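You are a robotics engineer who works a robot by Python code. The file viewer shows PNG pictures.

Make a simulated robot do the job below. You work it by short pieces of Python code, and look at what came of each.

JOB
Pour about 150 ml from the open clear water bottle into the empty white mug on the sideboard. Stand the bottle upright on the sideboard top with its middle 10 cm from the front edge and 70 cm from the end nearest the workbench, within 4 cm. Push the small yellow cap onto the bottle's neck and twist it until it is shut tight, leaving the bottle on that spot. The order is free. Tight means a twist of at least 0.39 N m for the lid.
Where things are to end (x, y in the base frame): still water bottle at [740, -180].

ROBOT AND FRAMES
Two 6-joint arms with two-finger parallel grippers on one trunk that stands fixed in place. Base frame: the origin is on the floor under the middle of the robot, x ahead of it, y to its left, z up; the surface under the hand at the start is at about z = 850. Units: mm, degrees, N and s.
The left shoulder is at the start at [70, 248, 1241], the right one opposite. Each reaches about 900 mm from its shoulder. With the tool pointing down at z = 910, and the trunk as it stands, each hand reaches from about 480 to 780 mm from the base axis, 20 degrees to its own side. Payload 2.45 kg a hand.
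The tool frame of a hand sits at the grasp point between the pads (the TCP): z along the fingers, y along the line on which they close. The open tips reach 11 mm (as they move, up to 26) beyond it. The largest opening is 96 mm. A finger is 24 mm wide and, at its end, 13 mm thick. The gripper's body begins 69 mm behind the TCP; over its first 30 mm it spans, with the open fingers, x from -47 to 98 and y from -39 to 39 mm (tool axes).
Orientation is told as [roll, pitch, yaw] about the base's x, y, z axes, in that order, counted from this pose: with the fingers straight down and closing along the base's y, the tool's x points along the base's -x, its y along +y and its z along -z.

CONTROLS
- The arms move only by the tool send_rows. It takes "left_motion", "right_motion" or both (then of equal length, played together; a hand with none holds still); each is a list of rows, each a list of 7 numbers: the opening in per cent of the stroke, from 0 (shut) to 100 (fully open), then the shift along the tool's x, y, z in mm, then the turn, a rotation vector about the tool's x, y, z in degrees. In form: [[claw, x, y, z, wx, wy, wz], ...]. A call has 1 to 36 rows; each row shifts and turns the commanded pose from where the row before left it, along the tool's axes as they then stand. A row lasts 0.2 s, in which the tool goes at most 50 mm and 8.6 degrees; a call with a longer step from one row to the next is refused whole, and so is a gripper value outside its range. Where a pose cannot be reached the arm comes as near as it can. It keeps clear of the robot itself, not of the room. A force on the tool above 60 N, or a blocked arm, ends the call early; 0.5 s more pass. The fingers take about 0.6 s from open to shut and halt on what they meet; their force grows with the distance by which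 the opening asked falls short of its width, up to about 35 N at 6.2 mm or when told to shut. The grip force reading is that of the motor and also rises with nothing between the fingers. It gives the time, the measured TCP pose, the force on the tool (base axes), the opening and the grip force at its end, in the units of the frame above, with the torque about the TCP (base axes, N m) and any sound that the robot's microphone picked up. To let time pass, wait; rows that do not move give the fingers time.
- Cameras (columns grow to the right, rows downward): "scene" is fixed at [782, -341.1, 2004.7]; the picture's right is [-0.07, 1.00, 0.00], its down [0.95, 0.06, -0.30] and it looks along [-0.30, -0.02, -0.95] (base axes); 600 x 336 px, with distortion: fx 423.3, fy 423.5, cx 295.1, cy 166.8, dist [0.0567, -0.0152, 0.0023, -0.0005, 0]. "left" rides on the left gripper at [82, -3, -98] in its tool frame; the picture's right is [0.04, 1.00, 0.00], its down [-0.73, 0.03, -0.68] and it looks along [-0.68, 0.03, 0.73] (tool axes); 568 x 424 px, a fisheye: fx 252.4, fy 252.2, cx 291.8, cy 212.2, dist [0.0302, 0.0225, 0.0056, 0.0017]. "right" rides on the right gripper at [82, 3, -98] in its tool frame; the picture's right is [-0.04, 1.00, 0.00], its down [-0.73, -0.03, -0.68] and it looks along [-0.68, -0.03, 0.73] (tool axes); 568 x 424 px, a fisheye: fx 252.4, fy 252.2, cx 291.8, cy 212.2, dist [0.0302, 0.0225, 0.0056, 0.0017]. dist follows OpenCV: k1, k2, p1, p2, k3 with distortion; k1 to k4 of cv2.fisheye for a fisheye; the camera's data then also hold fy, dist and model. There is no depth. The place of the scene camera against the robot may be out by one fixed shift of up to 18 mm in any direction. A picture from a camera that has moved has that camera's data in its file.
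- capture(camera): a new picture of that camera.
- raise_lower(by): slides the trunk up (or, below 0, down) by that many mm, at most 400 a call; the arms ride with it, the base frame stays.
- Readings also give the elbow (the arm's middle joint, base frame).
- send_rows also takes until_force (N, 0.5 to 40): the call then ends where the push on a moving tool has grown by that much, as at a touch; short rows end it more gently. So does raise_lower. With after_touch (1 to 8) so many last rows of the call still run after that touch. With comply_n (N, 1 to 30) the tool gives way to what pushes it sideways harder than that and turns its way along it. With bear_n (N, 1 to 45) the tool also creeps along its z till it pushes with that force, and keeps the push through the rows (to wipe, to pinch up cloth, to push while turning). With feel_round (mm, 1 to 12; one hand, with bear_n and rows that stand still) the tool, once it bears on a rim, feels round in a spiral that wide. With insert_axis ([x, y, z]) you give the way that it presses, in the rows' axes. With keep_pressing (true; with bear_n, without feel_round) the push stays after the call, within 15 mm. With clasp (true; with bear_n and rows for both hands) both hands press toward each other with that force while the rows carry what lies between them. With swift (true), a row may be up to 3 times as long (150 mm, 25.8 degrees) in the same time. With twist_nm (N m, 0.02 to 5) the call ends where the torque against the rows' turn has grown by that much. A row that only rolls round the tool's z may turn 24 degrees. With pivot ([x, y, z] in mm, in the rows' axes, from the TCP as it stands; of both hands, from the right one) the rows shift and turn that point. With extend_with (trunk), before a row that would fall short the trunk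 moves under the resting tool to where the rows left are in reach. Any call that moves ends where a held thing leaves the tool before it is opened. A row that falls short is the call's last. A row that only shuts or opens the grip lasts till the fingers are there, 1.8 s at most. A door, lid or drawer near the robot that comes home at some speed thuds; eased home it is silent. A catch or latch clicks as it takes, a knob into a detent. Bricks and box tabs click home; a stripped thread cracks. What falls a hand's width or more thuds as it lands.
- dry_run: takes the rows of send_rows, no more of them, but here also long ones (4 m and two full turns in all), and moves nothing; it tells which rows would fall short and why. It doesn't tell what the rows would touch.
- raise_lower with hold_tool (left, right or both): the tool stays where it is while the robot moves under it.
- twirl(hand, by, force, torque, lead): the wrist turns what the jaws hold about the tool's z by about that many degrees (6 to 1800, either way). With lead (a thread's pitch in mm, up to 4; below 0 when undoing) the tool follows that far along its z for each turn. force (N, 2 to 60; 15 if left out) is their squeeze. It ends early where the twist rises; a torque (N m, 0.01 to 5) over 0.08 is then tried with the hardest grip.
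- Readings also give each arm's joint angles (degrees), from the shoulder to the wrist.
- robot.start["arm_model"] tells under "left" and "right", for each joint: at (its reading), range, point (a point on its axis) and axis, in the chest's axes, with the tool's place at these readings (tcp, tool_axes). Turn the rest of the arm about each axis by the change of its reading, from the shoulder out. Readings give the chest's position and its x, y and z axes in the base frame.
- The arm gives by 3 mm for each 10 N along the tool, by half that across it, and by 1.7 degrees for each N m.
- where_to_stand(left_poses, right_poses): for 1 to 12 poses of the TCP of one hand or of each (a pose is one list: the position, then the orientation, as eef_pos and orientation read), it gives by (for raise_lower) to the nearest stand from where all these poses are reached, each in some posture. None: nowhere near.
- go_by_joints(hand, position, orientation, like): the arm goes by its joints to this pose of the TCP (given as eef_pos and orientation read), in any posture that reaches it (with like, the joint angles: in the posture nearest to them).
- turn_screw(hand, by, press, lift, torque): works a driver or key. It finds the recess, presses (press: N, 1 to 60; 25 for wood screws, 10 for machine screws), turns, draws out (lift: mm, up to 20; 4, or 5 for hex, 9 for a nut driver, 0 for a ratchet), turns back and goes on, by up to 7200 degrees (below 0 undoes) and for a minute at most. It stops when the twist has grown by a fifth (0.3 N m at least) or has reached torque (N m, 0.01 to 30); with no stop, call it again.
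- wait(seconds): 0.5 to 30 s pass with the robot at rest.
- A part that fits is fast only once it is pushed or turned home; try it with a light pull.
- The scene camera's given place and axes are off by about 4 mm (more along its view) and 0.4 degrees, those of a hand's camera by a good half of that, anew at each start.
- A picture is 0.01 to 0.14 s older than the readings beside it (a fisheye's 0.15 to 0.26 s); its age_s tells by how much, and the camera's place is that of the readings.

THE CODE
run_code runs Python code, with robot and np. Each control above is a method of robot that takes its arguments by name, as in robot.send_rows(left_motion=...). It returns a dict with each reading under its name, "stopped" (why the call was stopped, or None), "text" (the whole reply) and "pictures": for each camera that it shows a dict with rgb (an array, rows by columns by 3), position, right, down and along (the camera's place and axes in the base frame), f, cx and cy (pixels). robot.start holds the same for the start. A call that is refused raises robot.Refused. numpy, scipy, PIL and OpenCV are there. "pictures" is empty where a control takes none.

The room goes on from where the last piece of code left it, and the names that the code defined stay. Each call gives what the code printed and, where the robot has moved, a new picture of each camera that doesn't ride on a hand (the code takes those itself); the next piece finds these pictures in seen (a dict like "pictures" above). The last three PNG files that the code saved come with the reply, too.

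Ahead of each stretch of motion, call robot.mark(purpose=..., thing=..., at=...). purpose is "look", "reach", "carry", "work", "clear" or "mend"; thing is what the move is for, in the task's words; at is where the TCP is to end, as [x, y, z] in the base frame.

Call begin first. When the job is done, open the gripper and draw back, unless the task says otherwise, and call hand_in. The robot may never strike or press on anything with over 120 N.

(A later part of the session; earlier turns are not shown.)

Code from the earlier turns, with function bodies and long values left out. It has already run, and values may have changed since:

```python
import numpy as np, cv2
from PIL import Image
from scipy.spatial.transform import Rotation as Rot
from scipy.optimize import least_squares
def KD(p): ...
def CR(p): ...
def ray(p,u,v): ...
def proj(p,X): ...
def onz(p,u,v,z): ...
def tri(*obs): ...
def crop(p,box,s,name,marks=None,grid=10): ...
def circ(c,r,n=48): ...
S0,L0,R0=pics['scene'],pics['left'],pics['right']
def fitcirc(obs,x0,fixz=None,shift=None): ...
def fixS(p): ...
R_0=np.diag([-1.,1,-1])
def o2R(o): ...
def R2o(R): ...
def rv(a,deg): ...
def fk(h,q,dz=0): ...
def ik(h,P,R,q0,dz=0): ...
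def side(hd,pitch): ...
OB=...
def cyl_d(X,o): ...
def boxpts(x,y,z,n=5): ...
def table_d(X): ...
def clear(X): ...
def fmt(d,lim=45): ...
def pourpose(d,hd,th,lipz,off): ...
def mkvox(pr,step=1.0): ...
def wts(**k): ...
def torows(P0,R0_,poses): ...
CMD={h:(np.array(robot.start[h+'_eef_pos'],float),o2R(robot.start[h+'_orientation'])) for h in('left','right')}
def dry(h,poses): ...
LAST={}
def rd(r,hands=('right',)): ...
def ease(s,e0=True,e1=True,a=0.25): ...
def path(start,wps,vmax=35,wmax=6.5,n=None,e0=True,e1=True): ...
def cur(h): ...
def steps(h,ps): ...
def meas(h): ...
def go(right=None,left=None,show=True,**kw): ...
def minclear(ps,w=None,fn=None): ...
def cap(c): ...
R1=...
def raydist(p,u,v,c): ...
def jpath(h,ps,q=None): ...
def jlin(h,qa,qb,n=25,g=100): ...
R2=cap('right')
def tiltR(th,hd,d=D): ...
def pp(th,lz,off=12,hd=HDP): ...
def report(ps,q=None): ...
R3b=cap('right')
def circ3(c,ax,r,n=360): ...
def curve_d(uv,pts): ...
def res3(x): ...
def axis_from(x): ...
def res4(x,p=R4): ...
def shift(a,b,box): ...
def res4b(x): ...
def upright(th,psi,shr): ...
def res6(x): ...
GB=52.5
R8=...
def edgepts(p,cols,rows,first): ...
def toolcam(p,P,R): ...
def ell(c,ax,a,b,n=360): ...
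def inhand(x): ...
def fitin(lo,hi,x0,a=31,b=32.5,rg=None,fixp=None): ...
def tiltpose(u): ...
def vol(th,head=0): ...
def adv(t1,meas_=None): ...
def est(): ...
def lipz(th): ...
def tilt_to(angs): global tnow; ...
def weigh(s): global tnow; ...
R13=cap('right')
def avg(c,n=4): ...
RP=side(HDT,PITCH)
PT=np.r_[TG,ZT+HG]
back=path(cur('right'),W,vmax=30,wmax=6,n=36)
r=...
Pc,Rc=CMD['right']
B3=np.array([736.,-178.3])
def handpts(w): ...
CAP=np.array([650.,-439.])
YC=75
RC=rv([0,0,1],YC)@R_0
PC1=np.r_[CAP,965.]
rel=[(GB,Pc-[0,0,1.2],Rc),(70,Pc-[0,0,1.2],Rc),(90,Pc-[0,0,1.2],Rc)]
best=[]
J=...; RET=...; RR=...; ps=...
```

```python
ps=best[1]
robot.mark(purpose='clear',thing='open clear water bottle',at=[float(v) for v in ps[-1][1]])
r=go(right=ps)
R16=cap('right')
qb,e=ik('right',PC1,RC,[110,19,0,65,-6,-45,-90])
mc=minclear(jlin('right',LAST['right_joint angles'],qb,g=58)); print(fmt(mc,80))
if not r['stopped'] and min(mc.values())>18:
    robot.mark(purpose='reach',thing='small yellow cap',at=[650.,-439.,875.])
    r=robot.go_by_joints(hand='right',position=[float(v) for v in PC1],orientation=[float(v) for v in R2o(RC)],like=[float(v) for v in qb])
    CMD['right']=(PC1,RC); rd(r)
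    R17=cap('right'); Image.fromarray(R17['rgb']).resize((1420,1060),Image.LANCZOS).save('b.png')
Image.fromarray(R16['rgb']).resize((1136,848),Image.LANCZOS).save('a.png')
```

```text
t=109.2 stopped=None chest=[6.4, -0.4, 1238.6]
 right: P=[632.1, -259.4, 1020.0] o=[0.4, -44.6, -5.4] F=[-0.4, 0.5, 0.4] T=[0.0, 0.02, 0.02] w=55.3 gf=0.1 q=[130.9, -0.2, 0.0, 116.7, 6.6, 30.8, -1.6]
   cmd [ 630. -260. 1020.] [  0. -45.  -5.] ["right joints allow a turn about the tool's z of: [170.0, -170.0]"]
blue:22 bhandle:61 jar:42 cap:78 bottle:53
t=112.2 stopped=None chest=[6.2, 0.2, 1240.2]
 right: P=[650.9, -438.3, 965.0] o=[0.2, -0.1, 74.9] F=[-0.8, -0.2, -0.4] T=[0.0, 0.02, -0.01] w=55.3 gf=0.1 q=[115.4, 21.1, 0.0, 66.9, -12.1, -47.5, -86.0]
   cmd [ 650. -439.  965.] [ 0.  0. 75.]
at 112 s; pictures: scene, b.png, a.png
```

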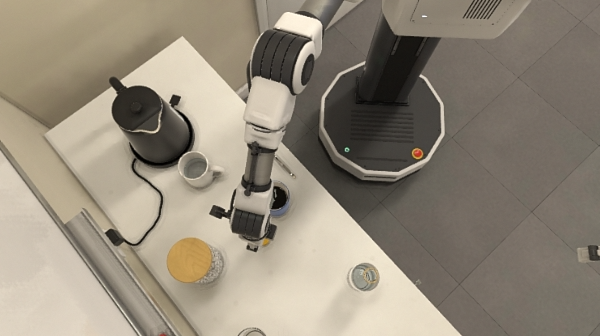

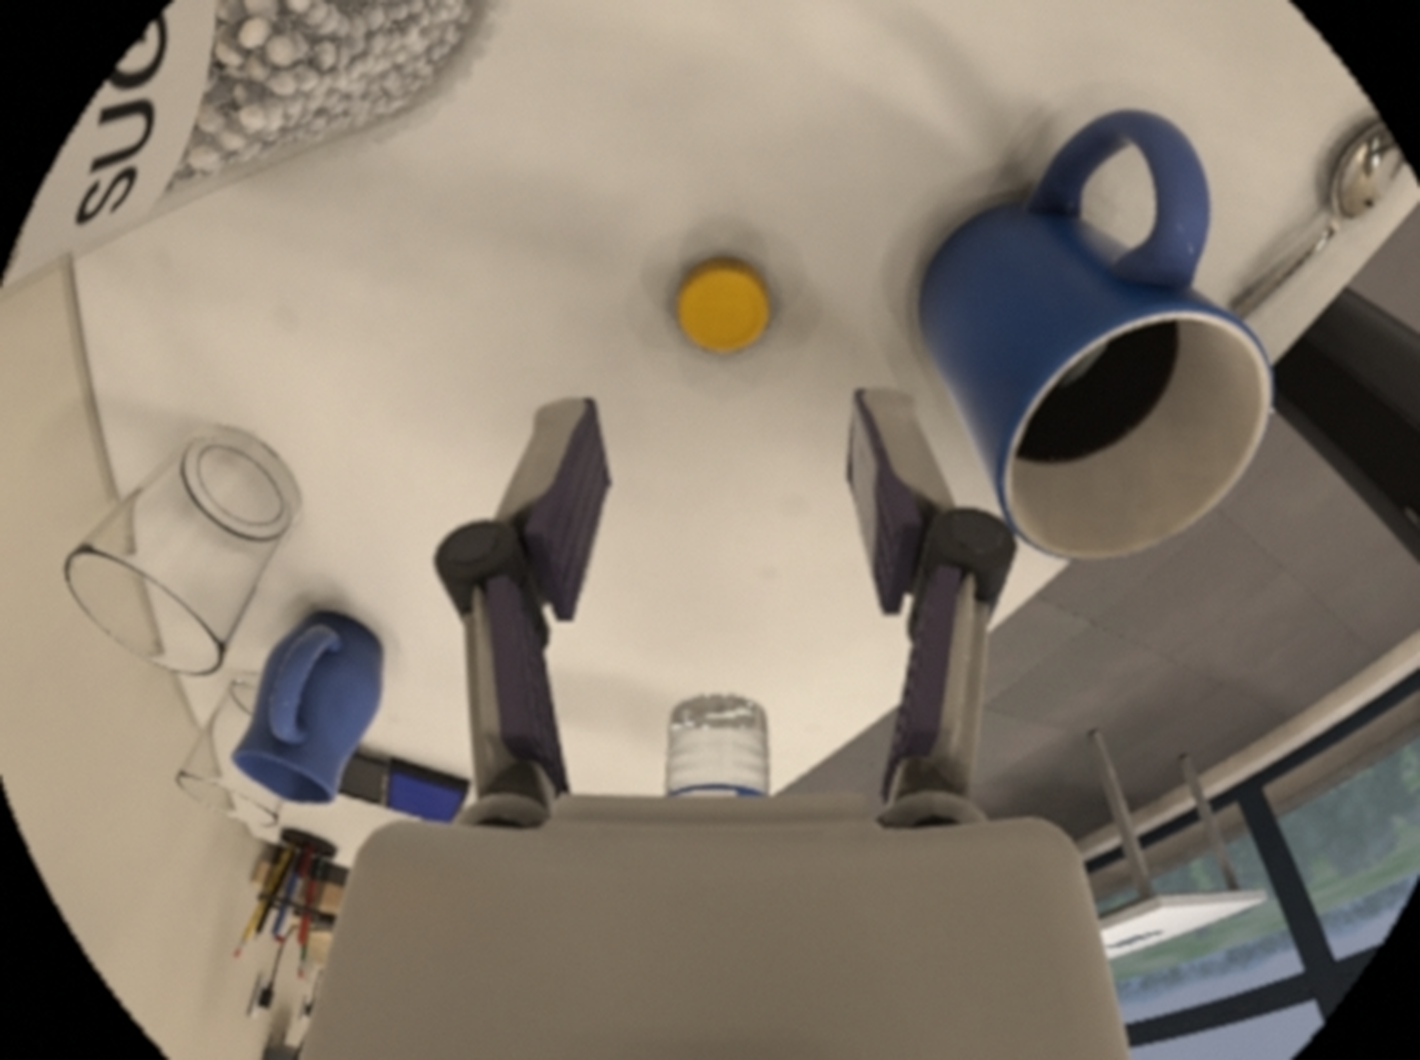

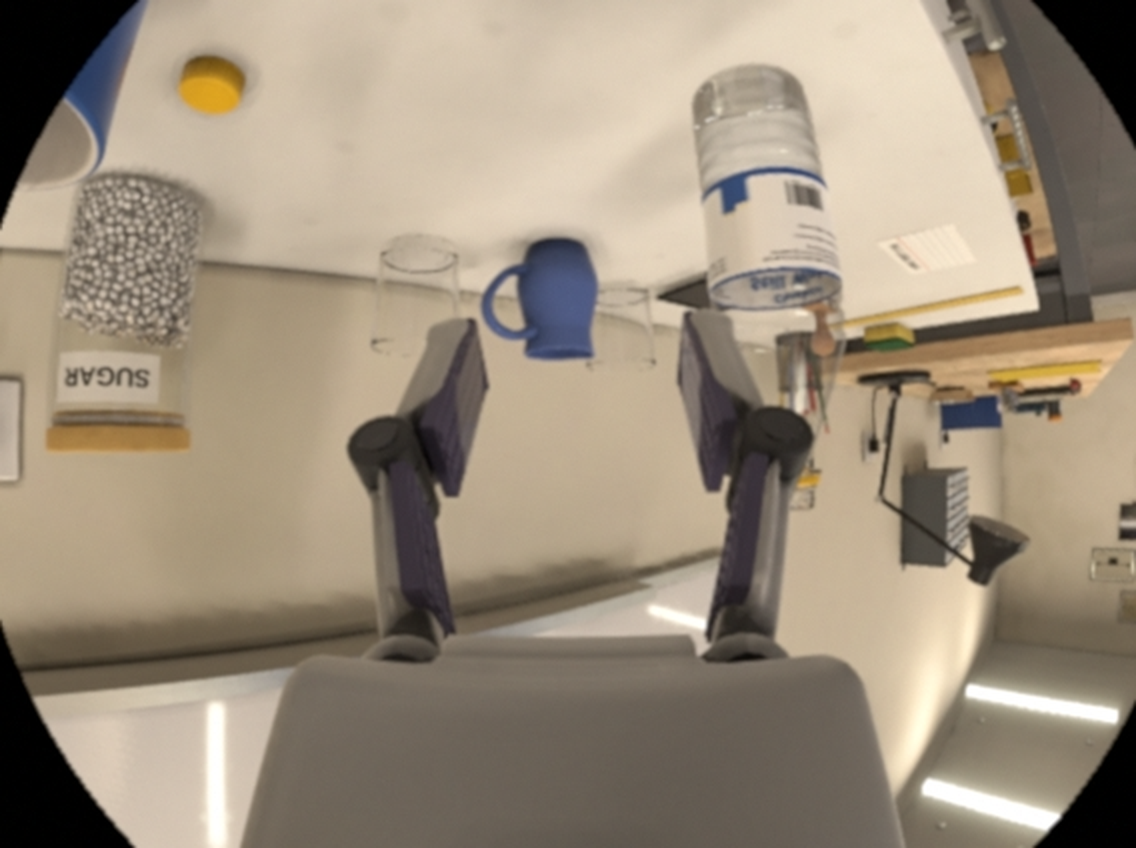

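```python
R17=avg('right')
crop(R17,(205,90,375,260),8,'a.png')
from scipy.spatial import ConvexHull
def yellow_contour(p,uv,rad):
    s=6; x0=int(max(uv[0]-rad,0));y0=int(max(uv[1]-rad,0)); im=p['rgb'][y0:int(uv[1]+rad),x0:int(uv[0]+rad)].astype(np.float32)
    im=cv2.resize(im,None,fx=s,fy=s,interpolation=cv2.INTER_CUBIC); b=im[...,2]
    sat=(im[...,0]-b)/(im[...,0]+1); m=(sat>0.5).astype(np.uint8)
    cs,_=cv2.findContours(m,cv2.RETR_EXTERNAL,cv2.CHAIN_APPROX_NONE); c=max(cs,key=cv2.contourArea)[:,0].astype(float)
    c=(c+.5)/s-.5+[x0,y0]; c=c[c[:,1]>1]; return c[::max(1,len(c)//30)]
views={'R0':(R0,16),'R1':(R1,22),'R2':(R2,28),'R3':(R3b,36),'R13':(R13,36),'R16':(R16,26),'R17':(R17,28)}
CT={k:yellow_contour(p,proj(p,[650,-439,853])[0],rad) for k,(p,rad) in views.items()}
def camoff(p,m):
    q=dict(p); C=CR(p); q['position']=np.array(p['position'])+C@m[:3]; C2=C@Rot.from_rotvec(np.radians(m[3:6])).as_matrix()
    q['right'],q['down'],q['along']=C2.T; return q
def sil(p,x):
    uv=proj(p,np.vstack([circ([x[0],x[1],x[2]],x[4],72),circ([x[0],x[1],x[2]+x[3]],x[4],72)])); return uv[ConvexHull(uv).vertices]
def resc(x):
    r=[]
    for k,(p,_) in views.items(): r+=[v*.35 for v in curve_d(sil(camoff(p,x[5:]),x),CT[k])]
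    return r+list(x[5:8]/1.6)+list(x[8:11]/0.2)
s=least_squares(resc,[650,-439,847,13,15.5,0,0,0,0,0,0]); print(s.x,np.std(s.fun[:-6])/.35); xc=s.x
for k,(p,_) in views.items():
    ss=least_squares(lambda y:curve_d(sil(p,[y[0],y[1],847,y[2],y[3]]),CT[k])+[(y[2]-13)*.5],[650,-439,13,15.5]); print(k,ss.x,np.std(ss.fun))
```

```text
[ 651.86 -436.63  848.01   12.39   14.93    0.22    0.07    3.04    0.04    0.09   -0.01] 1.1298210109302642
R0 [ 651.39 -439.53   12.4    14.63] 0.1500622869917844
R1 [ 650.58 -436.91   11.74   14.74] 0.1918769970356583
R2 [ 648.34 -436.27   11.51   14.59] 0.2115444183632935
R3 [ 648.44 -432.86   12.95   14.83] 2.5587526630169495
R13 [ 653.61 -433.34   11.84   15.73] 0.278645202492932
R16 [ 650.21 -438.28   11.8    14.94] 0.18478514358220413
R17 [ 652.25 -436.99   11.2    15.63] 0.25538587340497443
at 112 s; pictures: a.png
```

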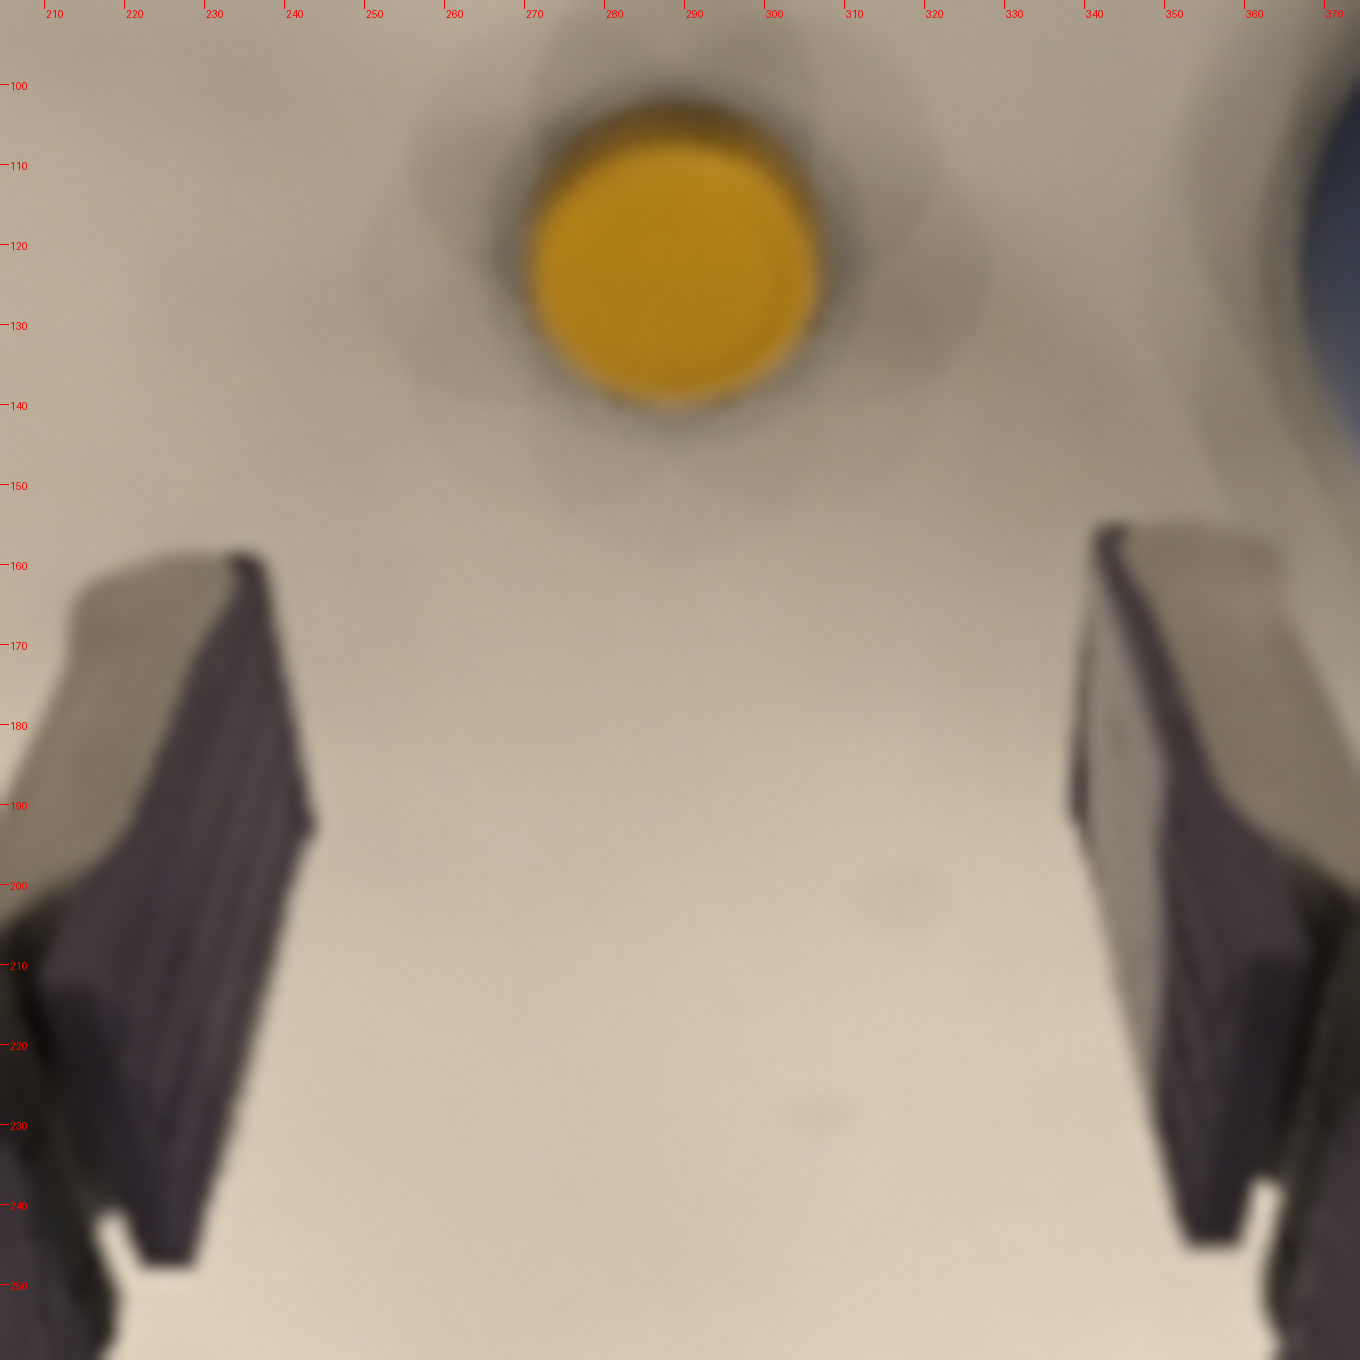

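```python
TCn={'position':np.array([82.,3,-98]),'f':252.4,'fy':252.2,'cx':291.8,'cy':212.2,'dist':R0['dist'],'model':'fisheye'}
tc=toolcam(R0,np.array(robot.start['right_eef_pos']),o2R(robot.start['right_orientation']))
print(tc['position'],tc['right'],tc['down'],tc['along'])
tc2=toolcam(R17,*meas('right')); print(tc2['position'],tc2['right'],tc2['down'],tc2['along'])
for k in('right','down','along'): TCn[k]=(tc[k]+tc2[k])/2
views.pop('R3',None)
F55=np.array([(237.7,158.7),(244.2,192.5),(341,155),(337.8,191)]); F96=np.array([(196.3,174.2),(206.7,208),(385.7,168.7),(377.7,204.5)])
def tips(w,z,hw): return np.array([(hw,-w/2,z),(-hw,-w/2,z),(hw,w/2,z),(-hw,w/2,z)])
def resc(x):
    r=[];m=x[5:11]
    for k,(p,_) in views.items():
        d=x[14+3*list(views).index(k):][:3]; q=camoff(p,m); q['position']=q['position']+d
        r+=[v*.6 for v in curve_d(sil(q,x),CT[k])]+list(d/0.9)
    c=camoff(TCn,m)
    r+=list((proj(c,tips(55.3,x[11],x[13]))-F55).ravel()/.6)+list((proj(c,tips(95.9,x[12],x[13]))-F96).ravel()/.6)+[(x[12]-11)/.7]
    return r+list(m[:3]/2)+list(m[3:]/0.25)
s=least_squares(resc,[650,-439,847,12,15.5,0,0,0,0,0,0,22,11,12]+[0]*3*len(views)); xc=s.x; MO=xc[5:11]
print('cap',xc[:5],'mount',MO,'tips',xc[11:14],'rms',np.std(s.fun)); print(xc[14:].reshape(-1,3))
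cov=np.linalg.inv(s.jac.T@s.jac); print(np.sqrt(np.diag(cov))[:14])
TCc=camoff(TCn,MO); print(TCc['position'])
print(proj(TCc,tips(55.3,xc[11],xc[13]))-F55)
```

```text
[ 82.47   2.87 -98.25] [-0.04  1.    0.  ] [-0.73 -0.03 -0.68] [-0.68 -0.03  0.73]
[ 83.51   4.9  -97.43] [-0.04  1.    0.  ] [-0.74 -0.03 -0.68] [-0.68 -0.03  0.74]
cap [ 652.27 -437.2   849.12   10.92   15.04] mount [ 1.64 -0.64  5.53  0.16 -0.16 -0.32] tips [23.1  10.04 11.81] rms 0.3678567362083855
[[ 0.25  0.31 -0.01]
 [-0.38 -0.31  0.19]
 [ 0.16  0.2  -0.08]
 [ 0.11  0.69 -0.05]
 [-0.77 -0.6   0.05]
 [ 0.63 -0.3  -0.09]]
[0.58 0.59 0.9  0.56 0.18 0.41 0.59 0.56 0.17 0.15 0.12 0.71 0.61 0.15]
[ 78.66   4.5  -93.5 ]
[[ 0.5  -0.19]
 [ 0.53  0.33]
 [ 0.6   0.43]
 [ 0.54 -0.54]]
at 112 s; pictures: none, as the robot has not moved
```

```python
ZT=849
def silT(c,x,r,h):  # cylinder along tool z, top at x[2]
    uv=proj(c,np.vstack([circ(x[:3],r,72),circ([x[0],x[1],x[2]+h],r,72)])); return uv[ConvexHull(uv).vertices]
ss=least_squares(lambda x:curve_d(silT(TCc,x,15.04,10.9),CT['R17'])+[(x[2]-(964.6-860))*1.0],[0,0,105]); print(ss.x,np.std(ss.fun))
Pc,Rc=CMD['right']; print(Pc+Rc@ss.x)
CAP=(Pc+Rc@ss.x)[:2]; OB['cap']=(*CAP,15,860)
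bl=fitcirc([(camoff(R17,MO),[(402,200),(405,176),(420,152),(446,133),(475,125.5),(498,133),(508,152),(503,180),(485,205),(460,219),(434,221),(412,215)])],[548,-413,943,40],943); print(bl)
OB['blue']=(*bl[0][:2],41,945)
for w in (50,45,31): print(w,fmt(minclear([(w/.96,np.r_[CAP,876],RC)]),60))
```

```text
[ -3.4   -2.5  104.33] 0.21965134920026289
[ 653.29 -436.37  860.67]
(array([ 547.7 , -409.04,  942.99,   38.29]), np.float64(1.0227871022953445))
50 blue:17 bhandle:53 jar:40 cap:10 table:3
45 blue:20 bhandle:53 jar:40 cap:8 table:2
31 blue:27 bhandle:53 jar:40 cap:1 table:1
at 112 s; pictures: none, as the robot has not moved
```

```python
CAP=np.array([652.8,-436.7]); PCG=np.r_[CAP,879.]
ps=path(cur('right'),[(50,PCG,RC)],vmax=20)
print(steps('right',ps),dry('right',ps))
robot.mark(purpose='reach',thing='small yellow cap',at=[652.8,-436.7,876.])
go(right=ps)
R18=avg('right'); crop(R18,(215,120,370,260),8,'a.png')
ct=yellow_contour(R18,proj(TCc,[0,0,24])[0],42)
ss=least_squares(lambda x:curve_d(silT(TCc,x,15.04,10.9),ct),[0,0,19]); print(ss.x,np.std(ss.fun))
ss=least_squares(lambda x:curve_d(silT(TCc,x,x[3],x[4]),ct)+[(x[2]-18.7)],[0,0,19,15,11]); print(ss.x,np.std(ss.fun))
print(toolcam(R18,*CMD['right'])['position'])
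```

```text
(7, np.float64(14.4), np.float64(0.0)) every row is in reach
t=114.1 stopped=None chest=[6.4, 0.2, 1240.2]
 right: P=[652.5, -437.0, 880.0] o=[-0.1, -0.2, 75.0] F=[0.3, -0.1, -0.5] T=[0.0, -0.01, -0.01] w=47.8 gf=0.0 q=[104.0, 19.8, 0.0, 60.4, -6.5, -42.7, -89.6]
   cmd [ 652.8 -436.7  879. ] [ 0.  0. 75.] ["right joints allow a turn about the tool's z of: [260.0, -80.0]"]
[-0.26 -0.   18.21] 0.25380823964239985
[-0.8  -0.03 18.7  15.02 11.66] 0.21044637562568527
[ 83.09   3.31 -96.4 ]
at 114 s; pictures: scene, a.png
```

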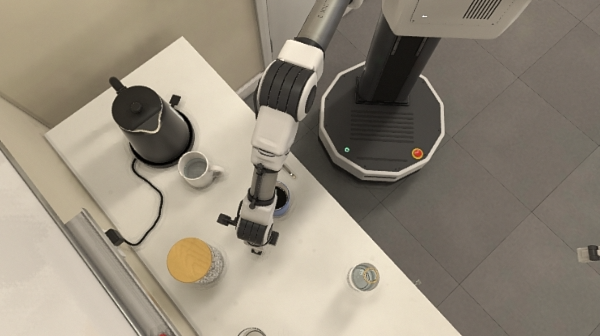

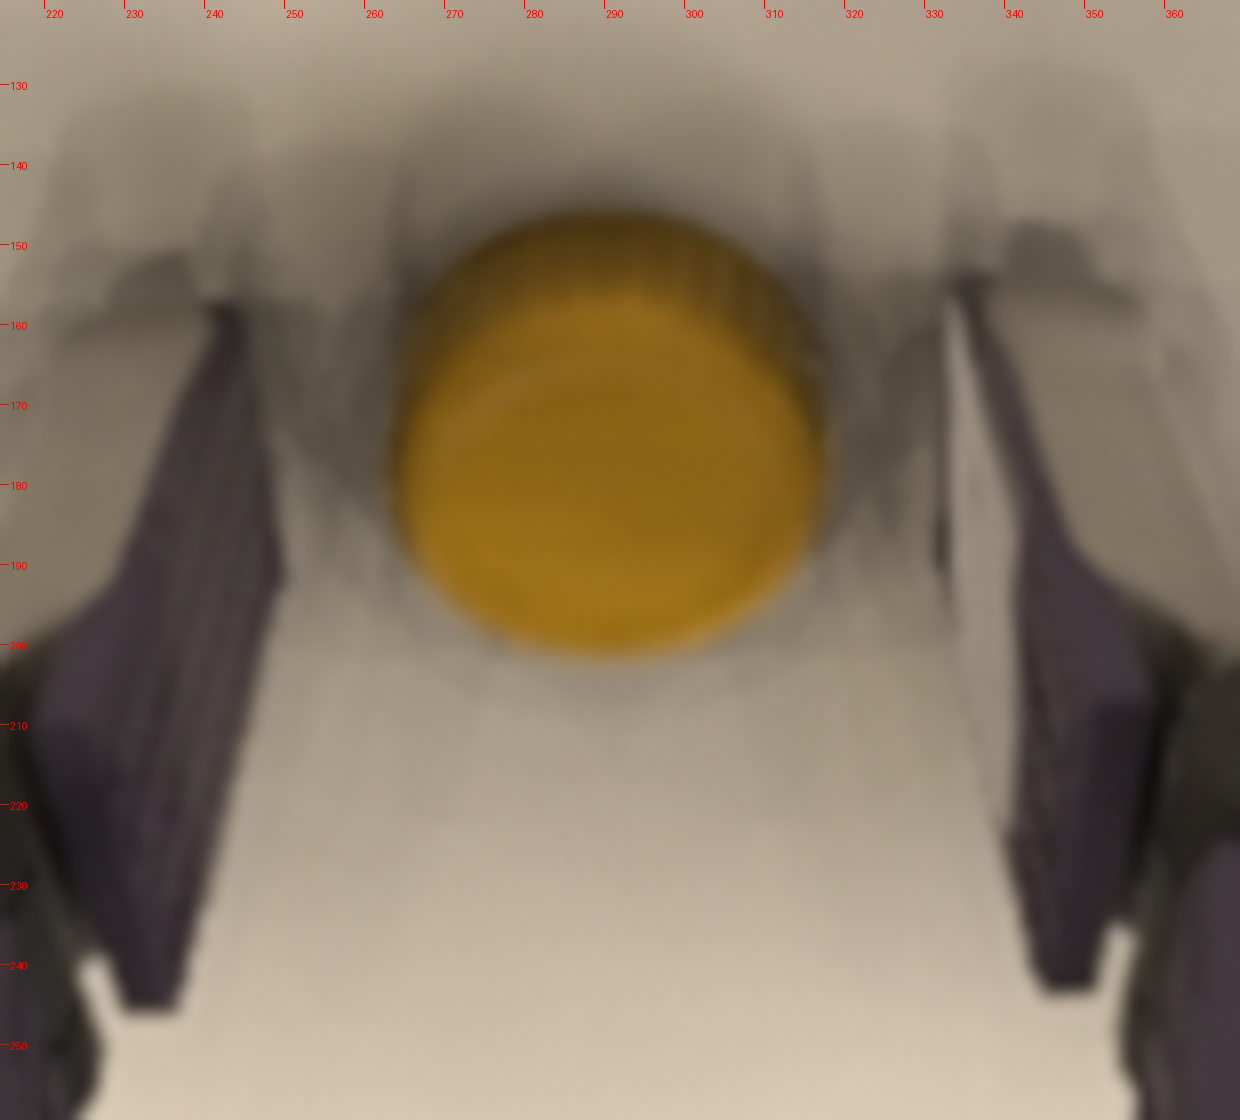

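```python
S19=avg('scene'); c16=camoff(R16,MO)
a=crop(R16,(335,20,435,260),5,None); b=crop(S19,(340,255,390,300),14,None,grid=5)
im=Image.new('RGB',(1220,1200)); im.paste(a,(0,0)); im.paste(b,(510,0)); im.save('a.png')
LAST.update(robot.send_rows.__self__.start if False else {})
HL=100
for hd,pt in ((-63,15),(-66,15),(-66,12)):
    RL_=side(hd,pt); PL=np.r_[B3,ZT+HL]; PLp=PL-RL_[:,2]*95
    ps=path(cur('left'),[(100,PLp,RL_)],n=20); ps2=path(ps[-1],[(100,PL,RL_)],n=6)
    J=jpath('left',ps+ps2); print(hd,pt,steps('left',ps),dry('left',ps+ps2),fmt(minclear(ps),60)); print(J[::3].round())
```

```text
-63 15 (20, np.float64(23.8), np.float64(5.6)) every row is in reach bottle:59
[[ 131.   -0.    0.   61.    1.  -69.   -1.    0.]
 [ 134.   -3.    0.   73.   11.  -52.  -11.    0.]
 [ 134.   -7.    0.   84.   36.  -34.  -39.    0.]
 [ 131.  -11.    0.   90.   80.  -29.  -87.    0.]
 [ 123.  -15.    0.   90.  112.  -38. -124.    0.]
 [ 113.  -18.    0.   83.  124.  -50. -143.    0.]
 [ 102.  -19.    0.   72.  126.  -57. -152.    0.]
 [  98.  -21.    0.   63.  124.  -54. -149.    0.]
 [  88.  -23.    0.   43.  117.  -45. -139.    0.]]
-66 15 (20, np.float64(23.7), np.float64(5.7)) every row is in reach bottle:59
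[[ 131.   -0.    0.   61.    1.  -69.   -1.    0.]
 [ 134.   -3.    0.   73.   11.  -52.  -12.    0.]
 [ 134.   -7.    0.   83.   36.  -35.  -40.    0.]
 [ 130.  -11.    0.   89.   78.  -30.  -86.    0.]
 [ 122.  -14.    0.   88.  108.  -39. -122.    0.]
 [ 111.  -16.    0.   80.  119.  -51. -141.    0.]
 [ 101.  -18.    0.   68.  120.  -57. -149.    0.]
 [  96.  -19.    0.   59.  119.  -54. -146.    0.]
 [  87.  -22.    0.   38.  111.  -46. -134.    0.]]
-66 12 (20, np.float64(23.8), np.float64(5.8)) every row is in reach 
[[ 131.   -0.    0.   61.    1.  -69.   -1.    0.]
 [ 134.   -3.    0.   73.   11.  -52.  -12.    0.]
 [ 134.   -6.    0.   84.   38.  -34.  -42.    0.]
 [ 130.  -10.    0.   90.   82.  -30.  -91.    0.]
 [ 121.  -14.    0.   89.  112.  -41. -126.    0.]
 [ 110.  -16.    0.   80.  121.  -53. -144.    0.]
 [  99.  -17.    0.   67.  121.  -60. -150.    0.]
 [  94.  -19.    0.   58.  120.  -57. -147.    0.]
 [  85.  -21.    0.   37.  113.  -48. -136.    0.]]
at 114 s; pictures: scene, a.png
```

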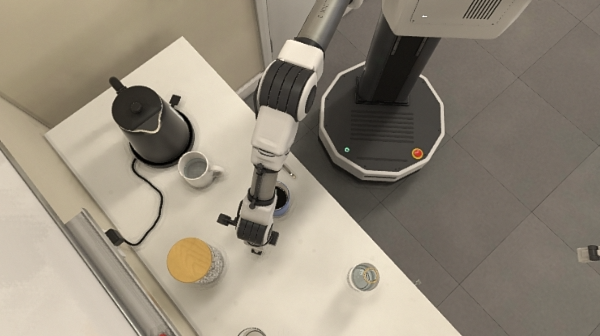

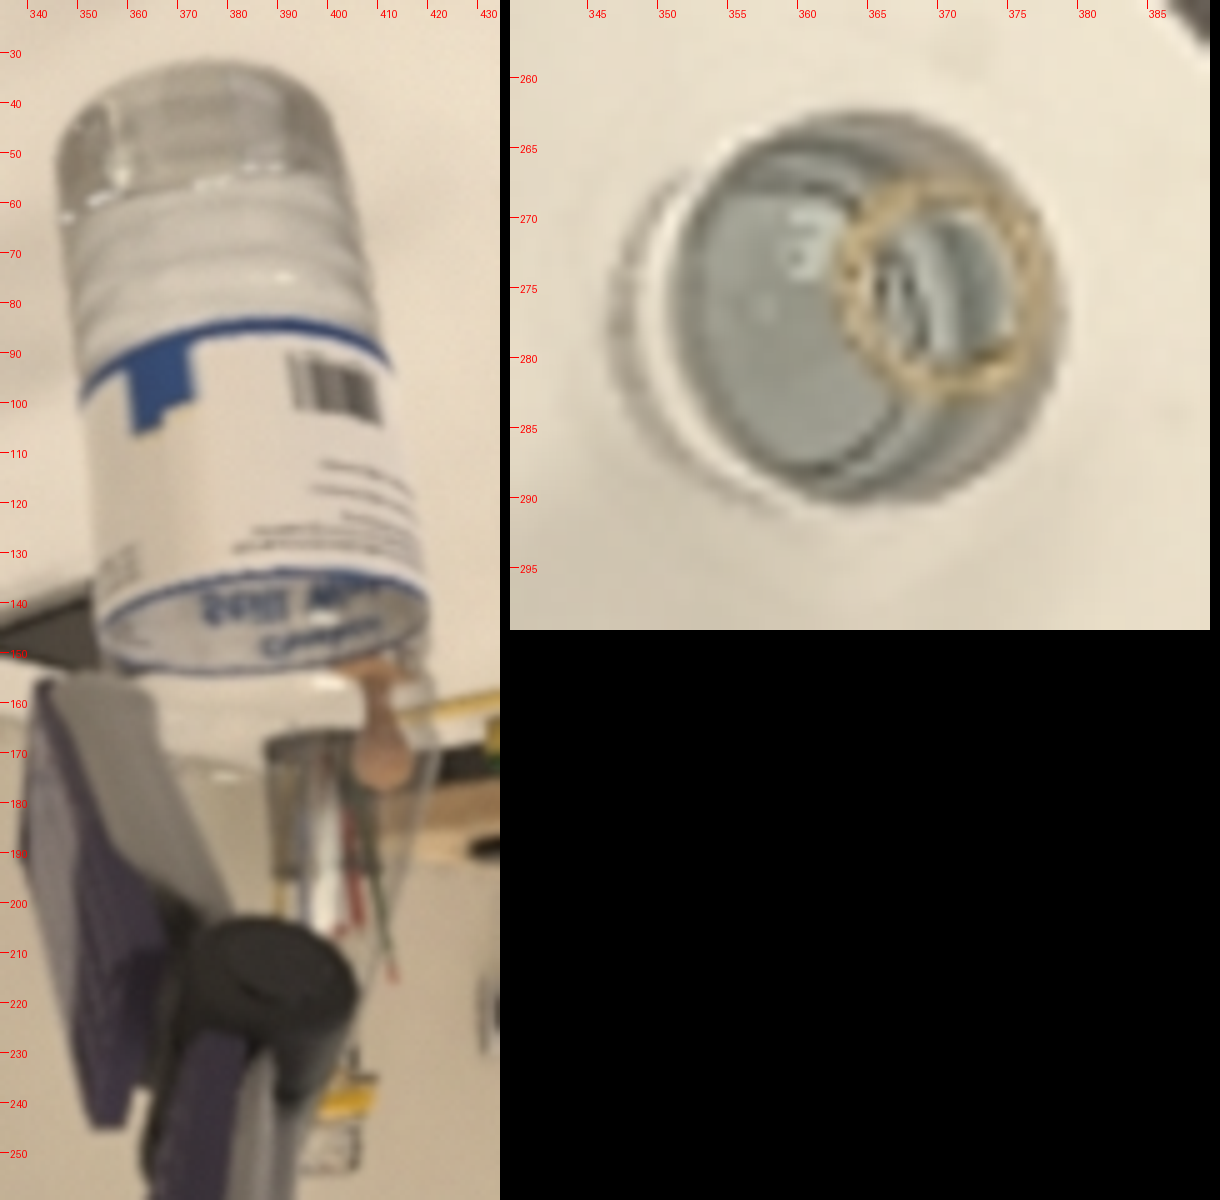

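```python
PCG2=PCG+RC@np.array([-0.4,0,2.8]); GC=22
r=go(right=[(44,PCG+(PCG2-PCG)*.6,RC),(38,PCG2,RC),(GC,PCG2,RC),(GC,PCG2,RC),(GC,PCG2,RC)]); print(r.get('right_mean force'))
R20=avg('right'); crop(R20,(215,120,370,260),8,'a.png')
```

```text
t=115.6 stopped=None chest=[6.1, 0.3, 1240.2]
 right: P=[653.7, -437.1, 876.2] o=[0.0, -0.1, 75.0] F=[0.5, -0.5, 1.1] T=[-0.02, 0.02, 0.0] w=31.6 gf=33.7 q=[103.5, 19.6, 0.0, 59.9, -6.4, -42.8, -89.5]
   cmd [ 652.9 -436.3  876.2] [ 0.  0. 75.] ["right joints allow a turn about the tool's z of: [260.0, -80.0]"]
[-0.11, -0.24, 0.77]
at 116 s; pictures: scene, a.png
```

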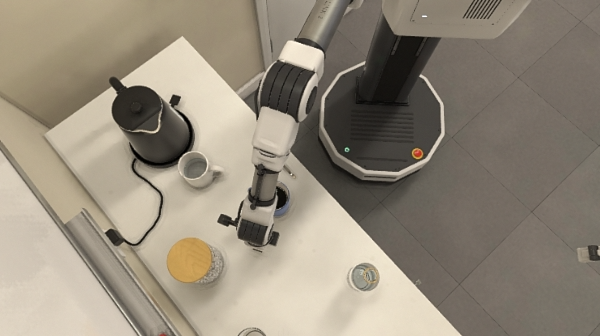

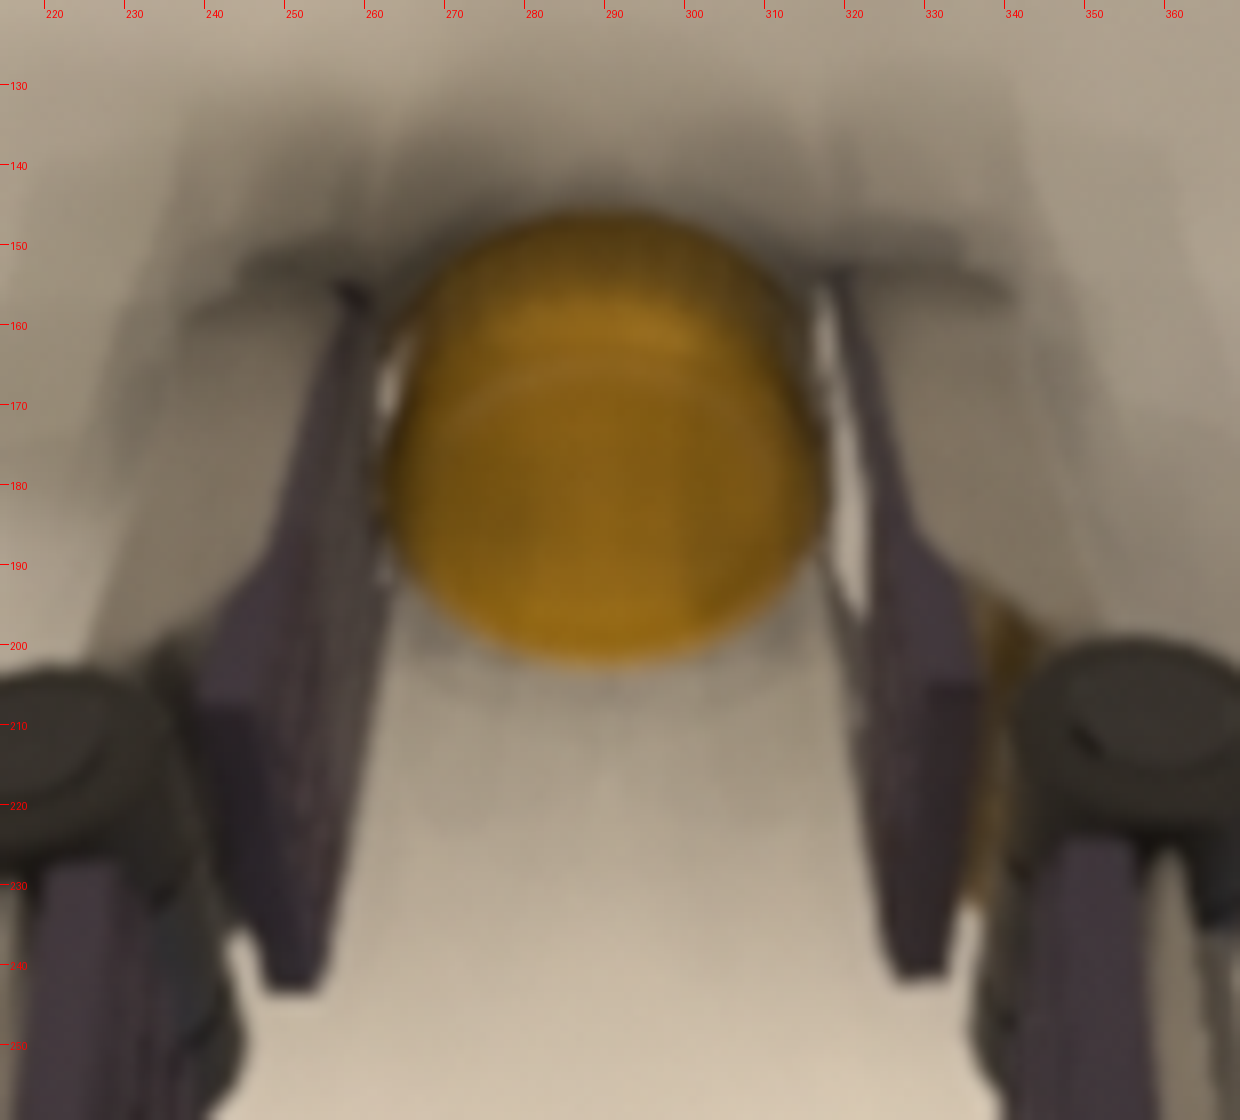

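```python
print('scene ring',onz(S19,370.5,275.3,1049)+[1.25,-1.6,0])
YB=100; RB=rv([0,0,1],YB)@R_0; PB=np.r_[B3,1104.]
Pc,Rc=CMD['right']
N=22
pr=path(cur('right'),[(GC,Pc+[2,3,60],rv([0,0,1],77)@R_0),(GC,np.array([690,-340,1075.]),rv([0,0,1],88)@R_0),(GC,np.array([722,-235,1108.]),rv([0,0,1],97)@R_0),(GC,PB,RB)],n=N)
RLh=side(-66,15); PL=np.r_[B3,ZT+HL]; PLp=PL-RLh[:,2]*95
pl=path(cur('left'),[(100,PLp,RLh)],n=N)
t=robot.dry_run(right_motion=torows(*CMD['right'],pr),left_motion=torows(*CMD['left'],pl))['text']
print(t,steps('right',pr),steps('left',pl),fmt(minclear(pr[2:],w=32)),'|',fmt(minclear(pl),70))
if t=='every row is in reach':
    robot.mark(purpose='carry',thing='small yellow cap',at=[float(v) for v in PB])
    go(right=pr,left=pl)
    R21=avg('right'); L21=avg('left')
    Image.fromarray(R21['rgb']).resize((1420,1060),Image.LANCZOS).save('a.png'); Image.fromarray(L21['rgb']).resize((1420,1060),Image.LANCZOS).save('b.png')
```

```text
scene ring [ 737.6  -180.19 1049.  ]
every row is in reach (22, np.float64(23.9), np.float64(1.8)) (22, np.float64(21.6), np.float64(5.2)) blue:26 jar:37 cap:23 bottle:16 table:34 | bottle:59
t=121.1 stopped=None chest=[6.4, 0.5, 1240.2]
 right: P=[735.7, -179.4, 1103.5] o=[-0.3, -0.2, 100.0] F=[0.2, 0.3, -0.2] T=[0.02, 0.01, 0.0] w=31.6 gf=33.9 q=[114.7, -6.3, 0.0, 40.1, 2.9, -74.1, -95.1]
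   cmd [ 736.  -178.3 1104. ] [  0.   0. 100.]
 left: P=[697.3, -94.5, 973.6] o=[-0.8, -75.0, -65.2] F=[0.1, -0.2, -0.1] T=[0.01, -0.01, 0.03] w=95.8 gf=0.0 q=[101.3, -18.0, 0.0, 69.2, 120.6, -58.8, -150.2]
   cmd [698.7 -94.5 973.6] [  0. -75. -66.] ["left joints allow a turn about the tool's z of: [20.0, -320.0]", "right joints allow a turn about the tool's z of: [260.0, -70.0]"]
at 121 s; pictures: scene, a.png, b.png
```

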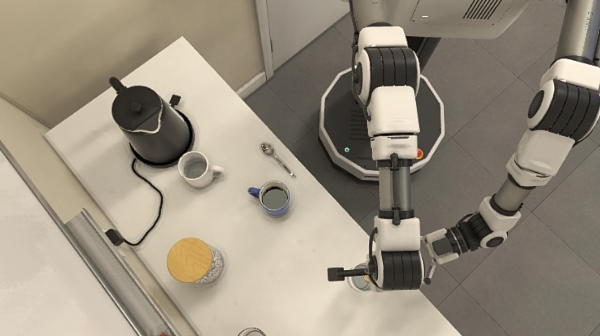

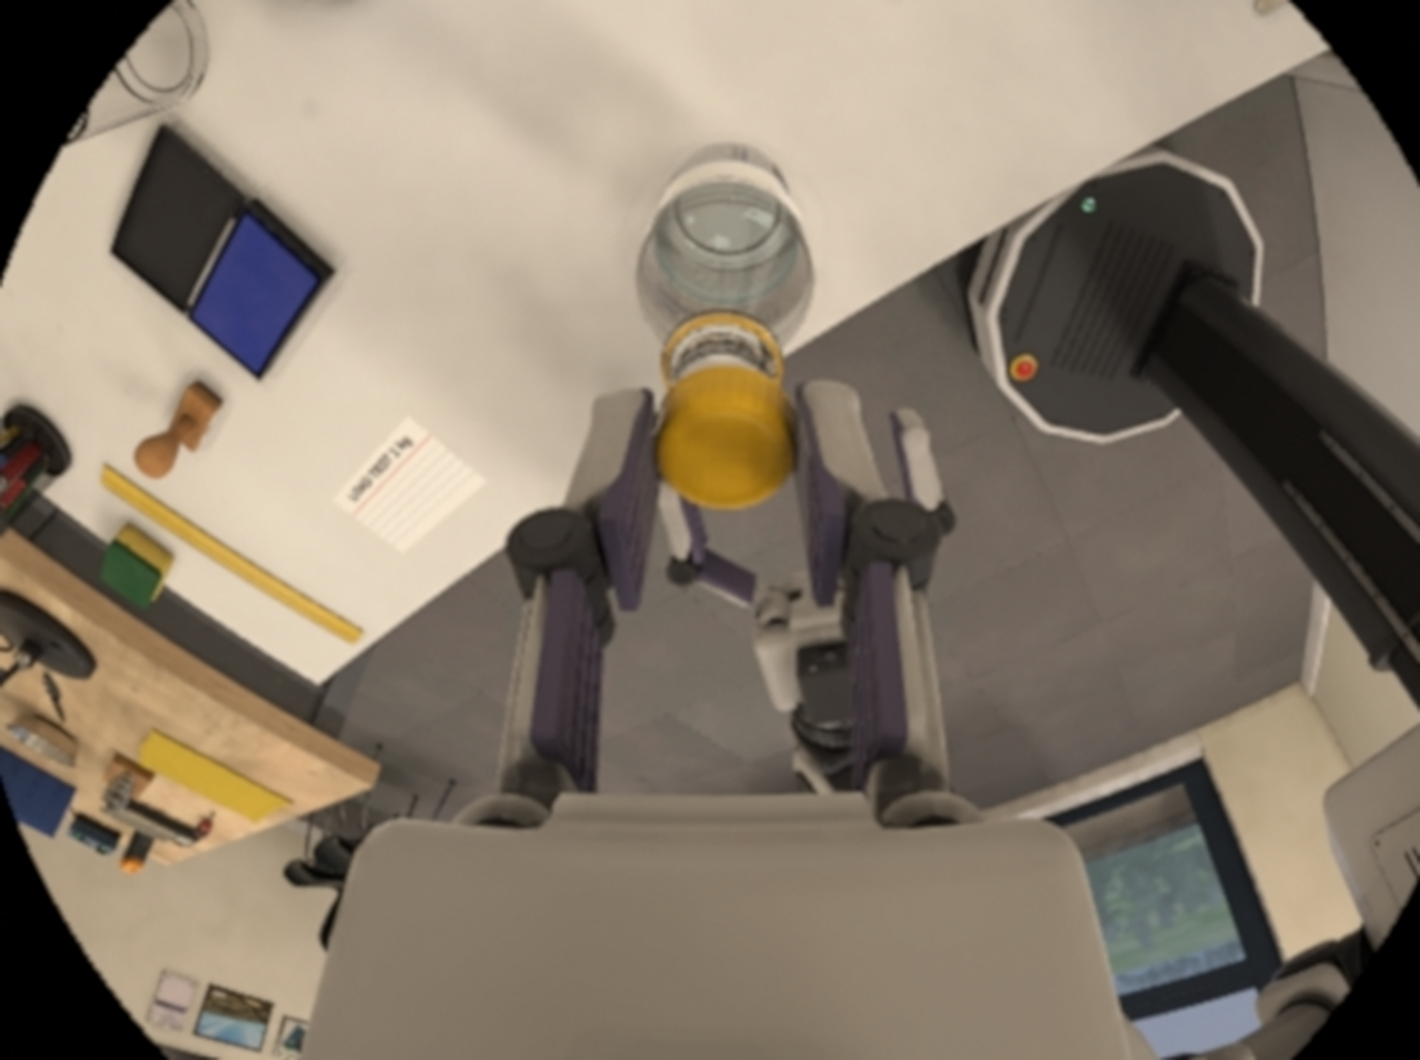

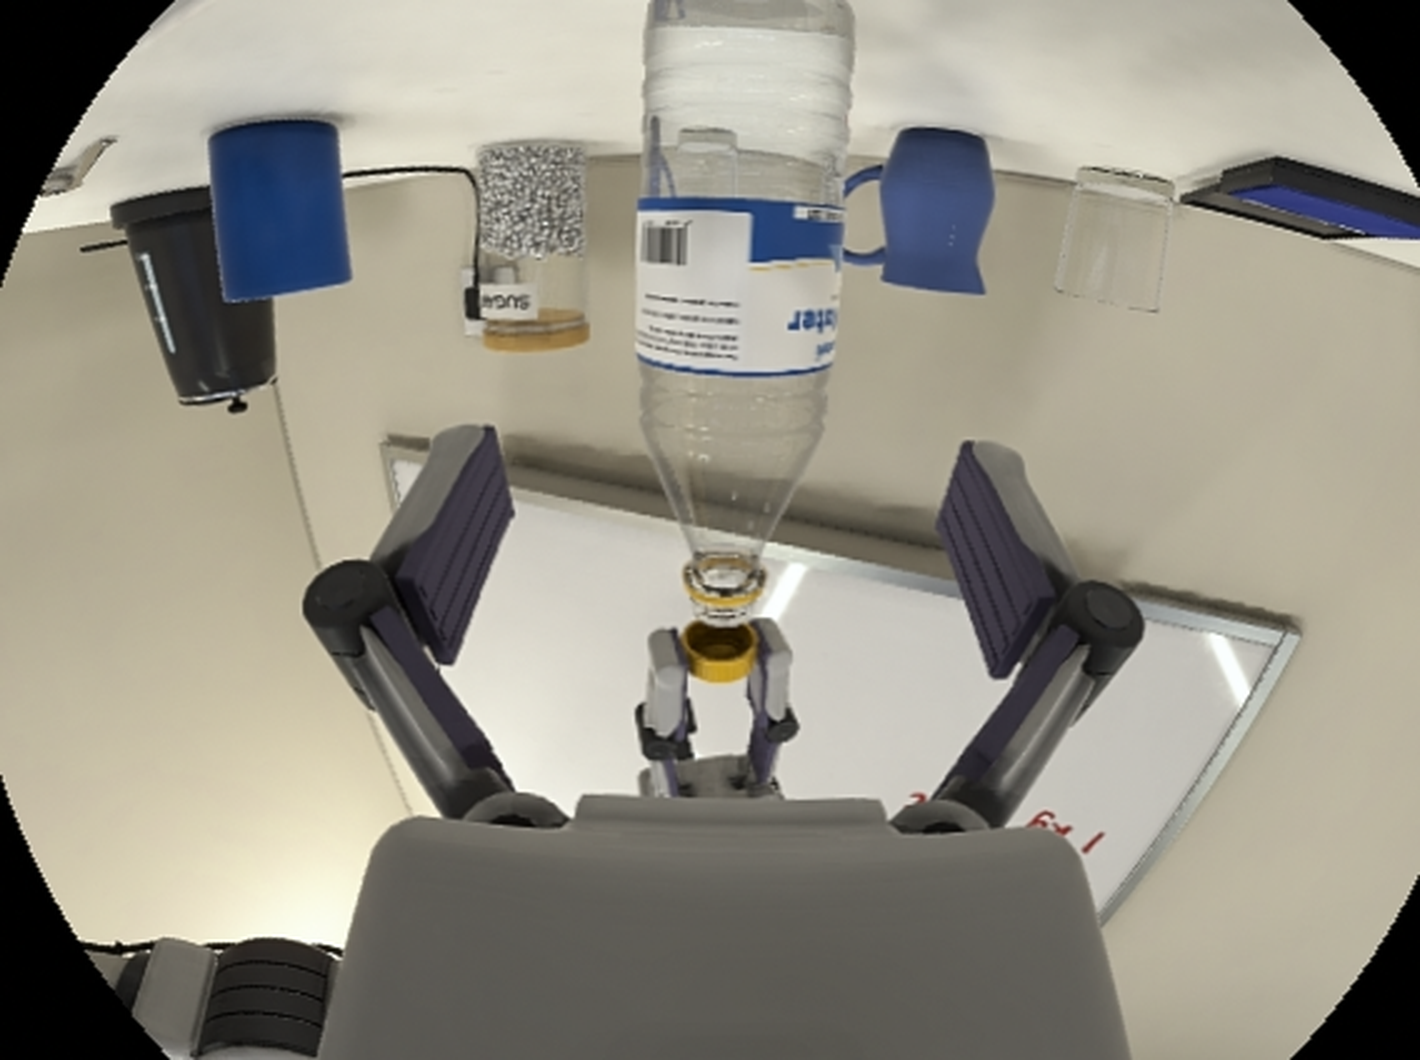

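```python
crop(R21,(250,110,330,215),12,'a.png',grid=5); crop(L21,(255,210,325,285),16,'b.png',grid=5); crop(L21,(245,65,350,165),10,'c.png',grid=5)
```

```text
at 121 s; pictures: a.png, b.png, c.png
```

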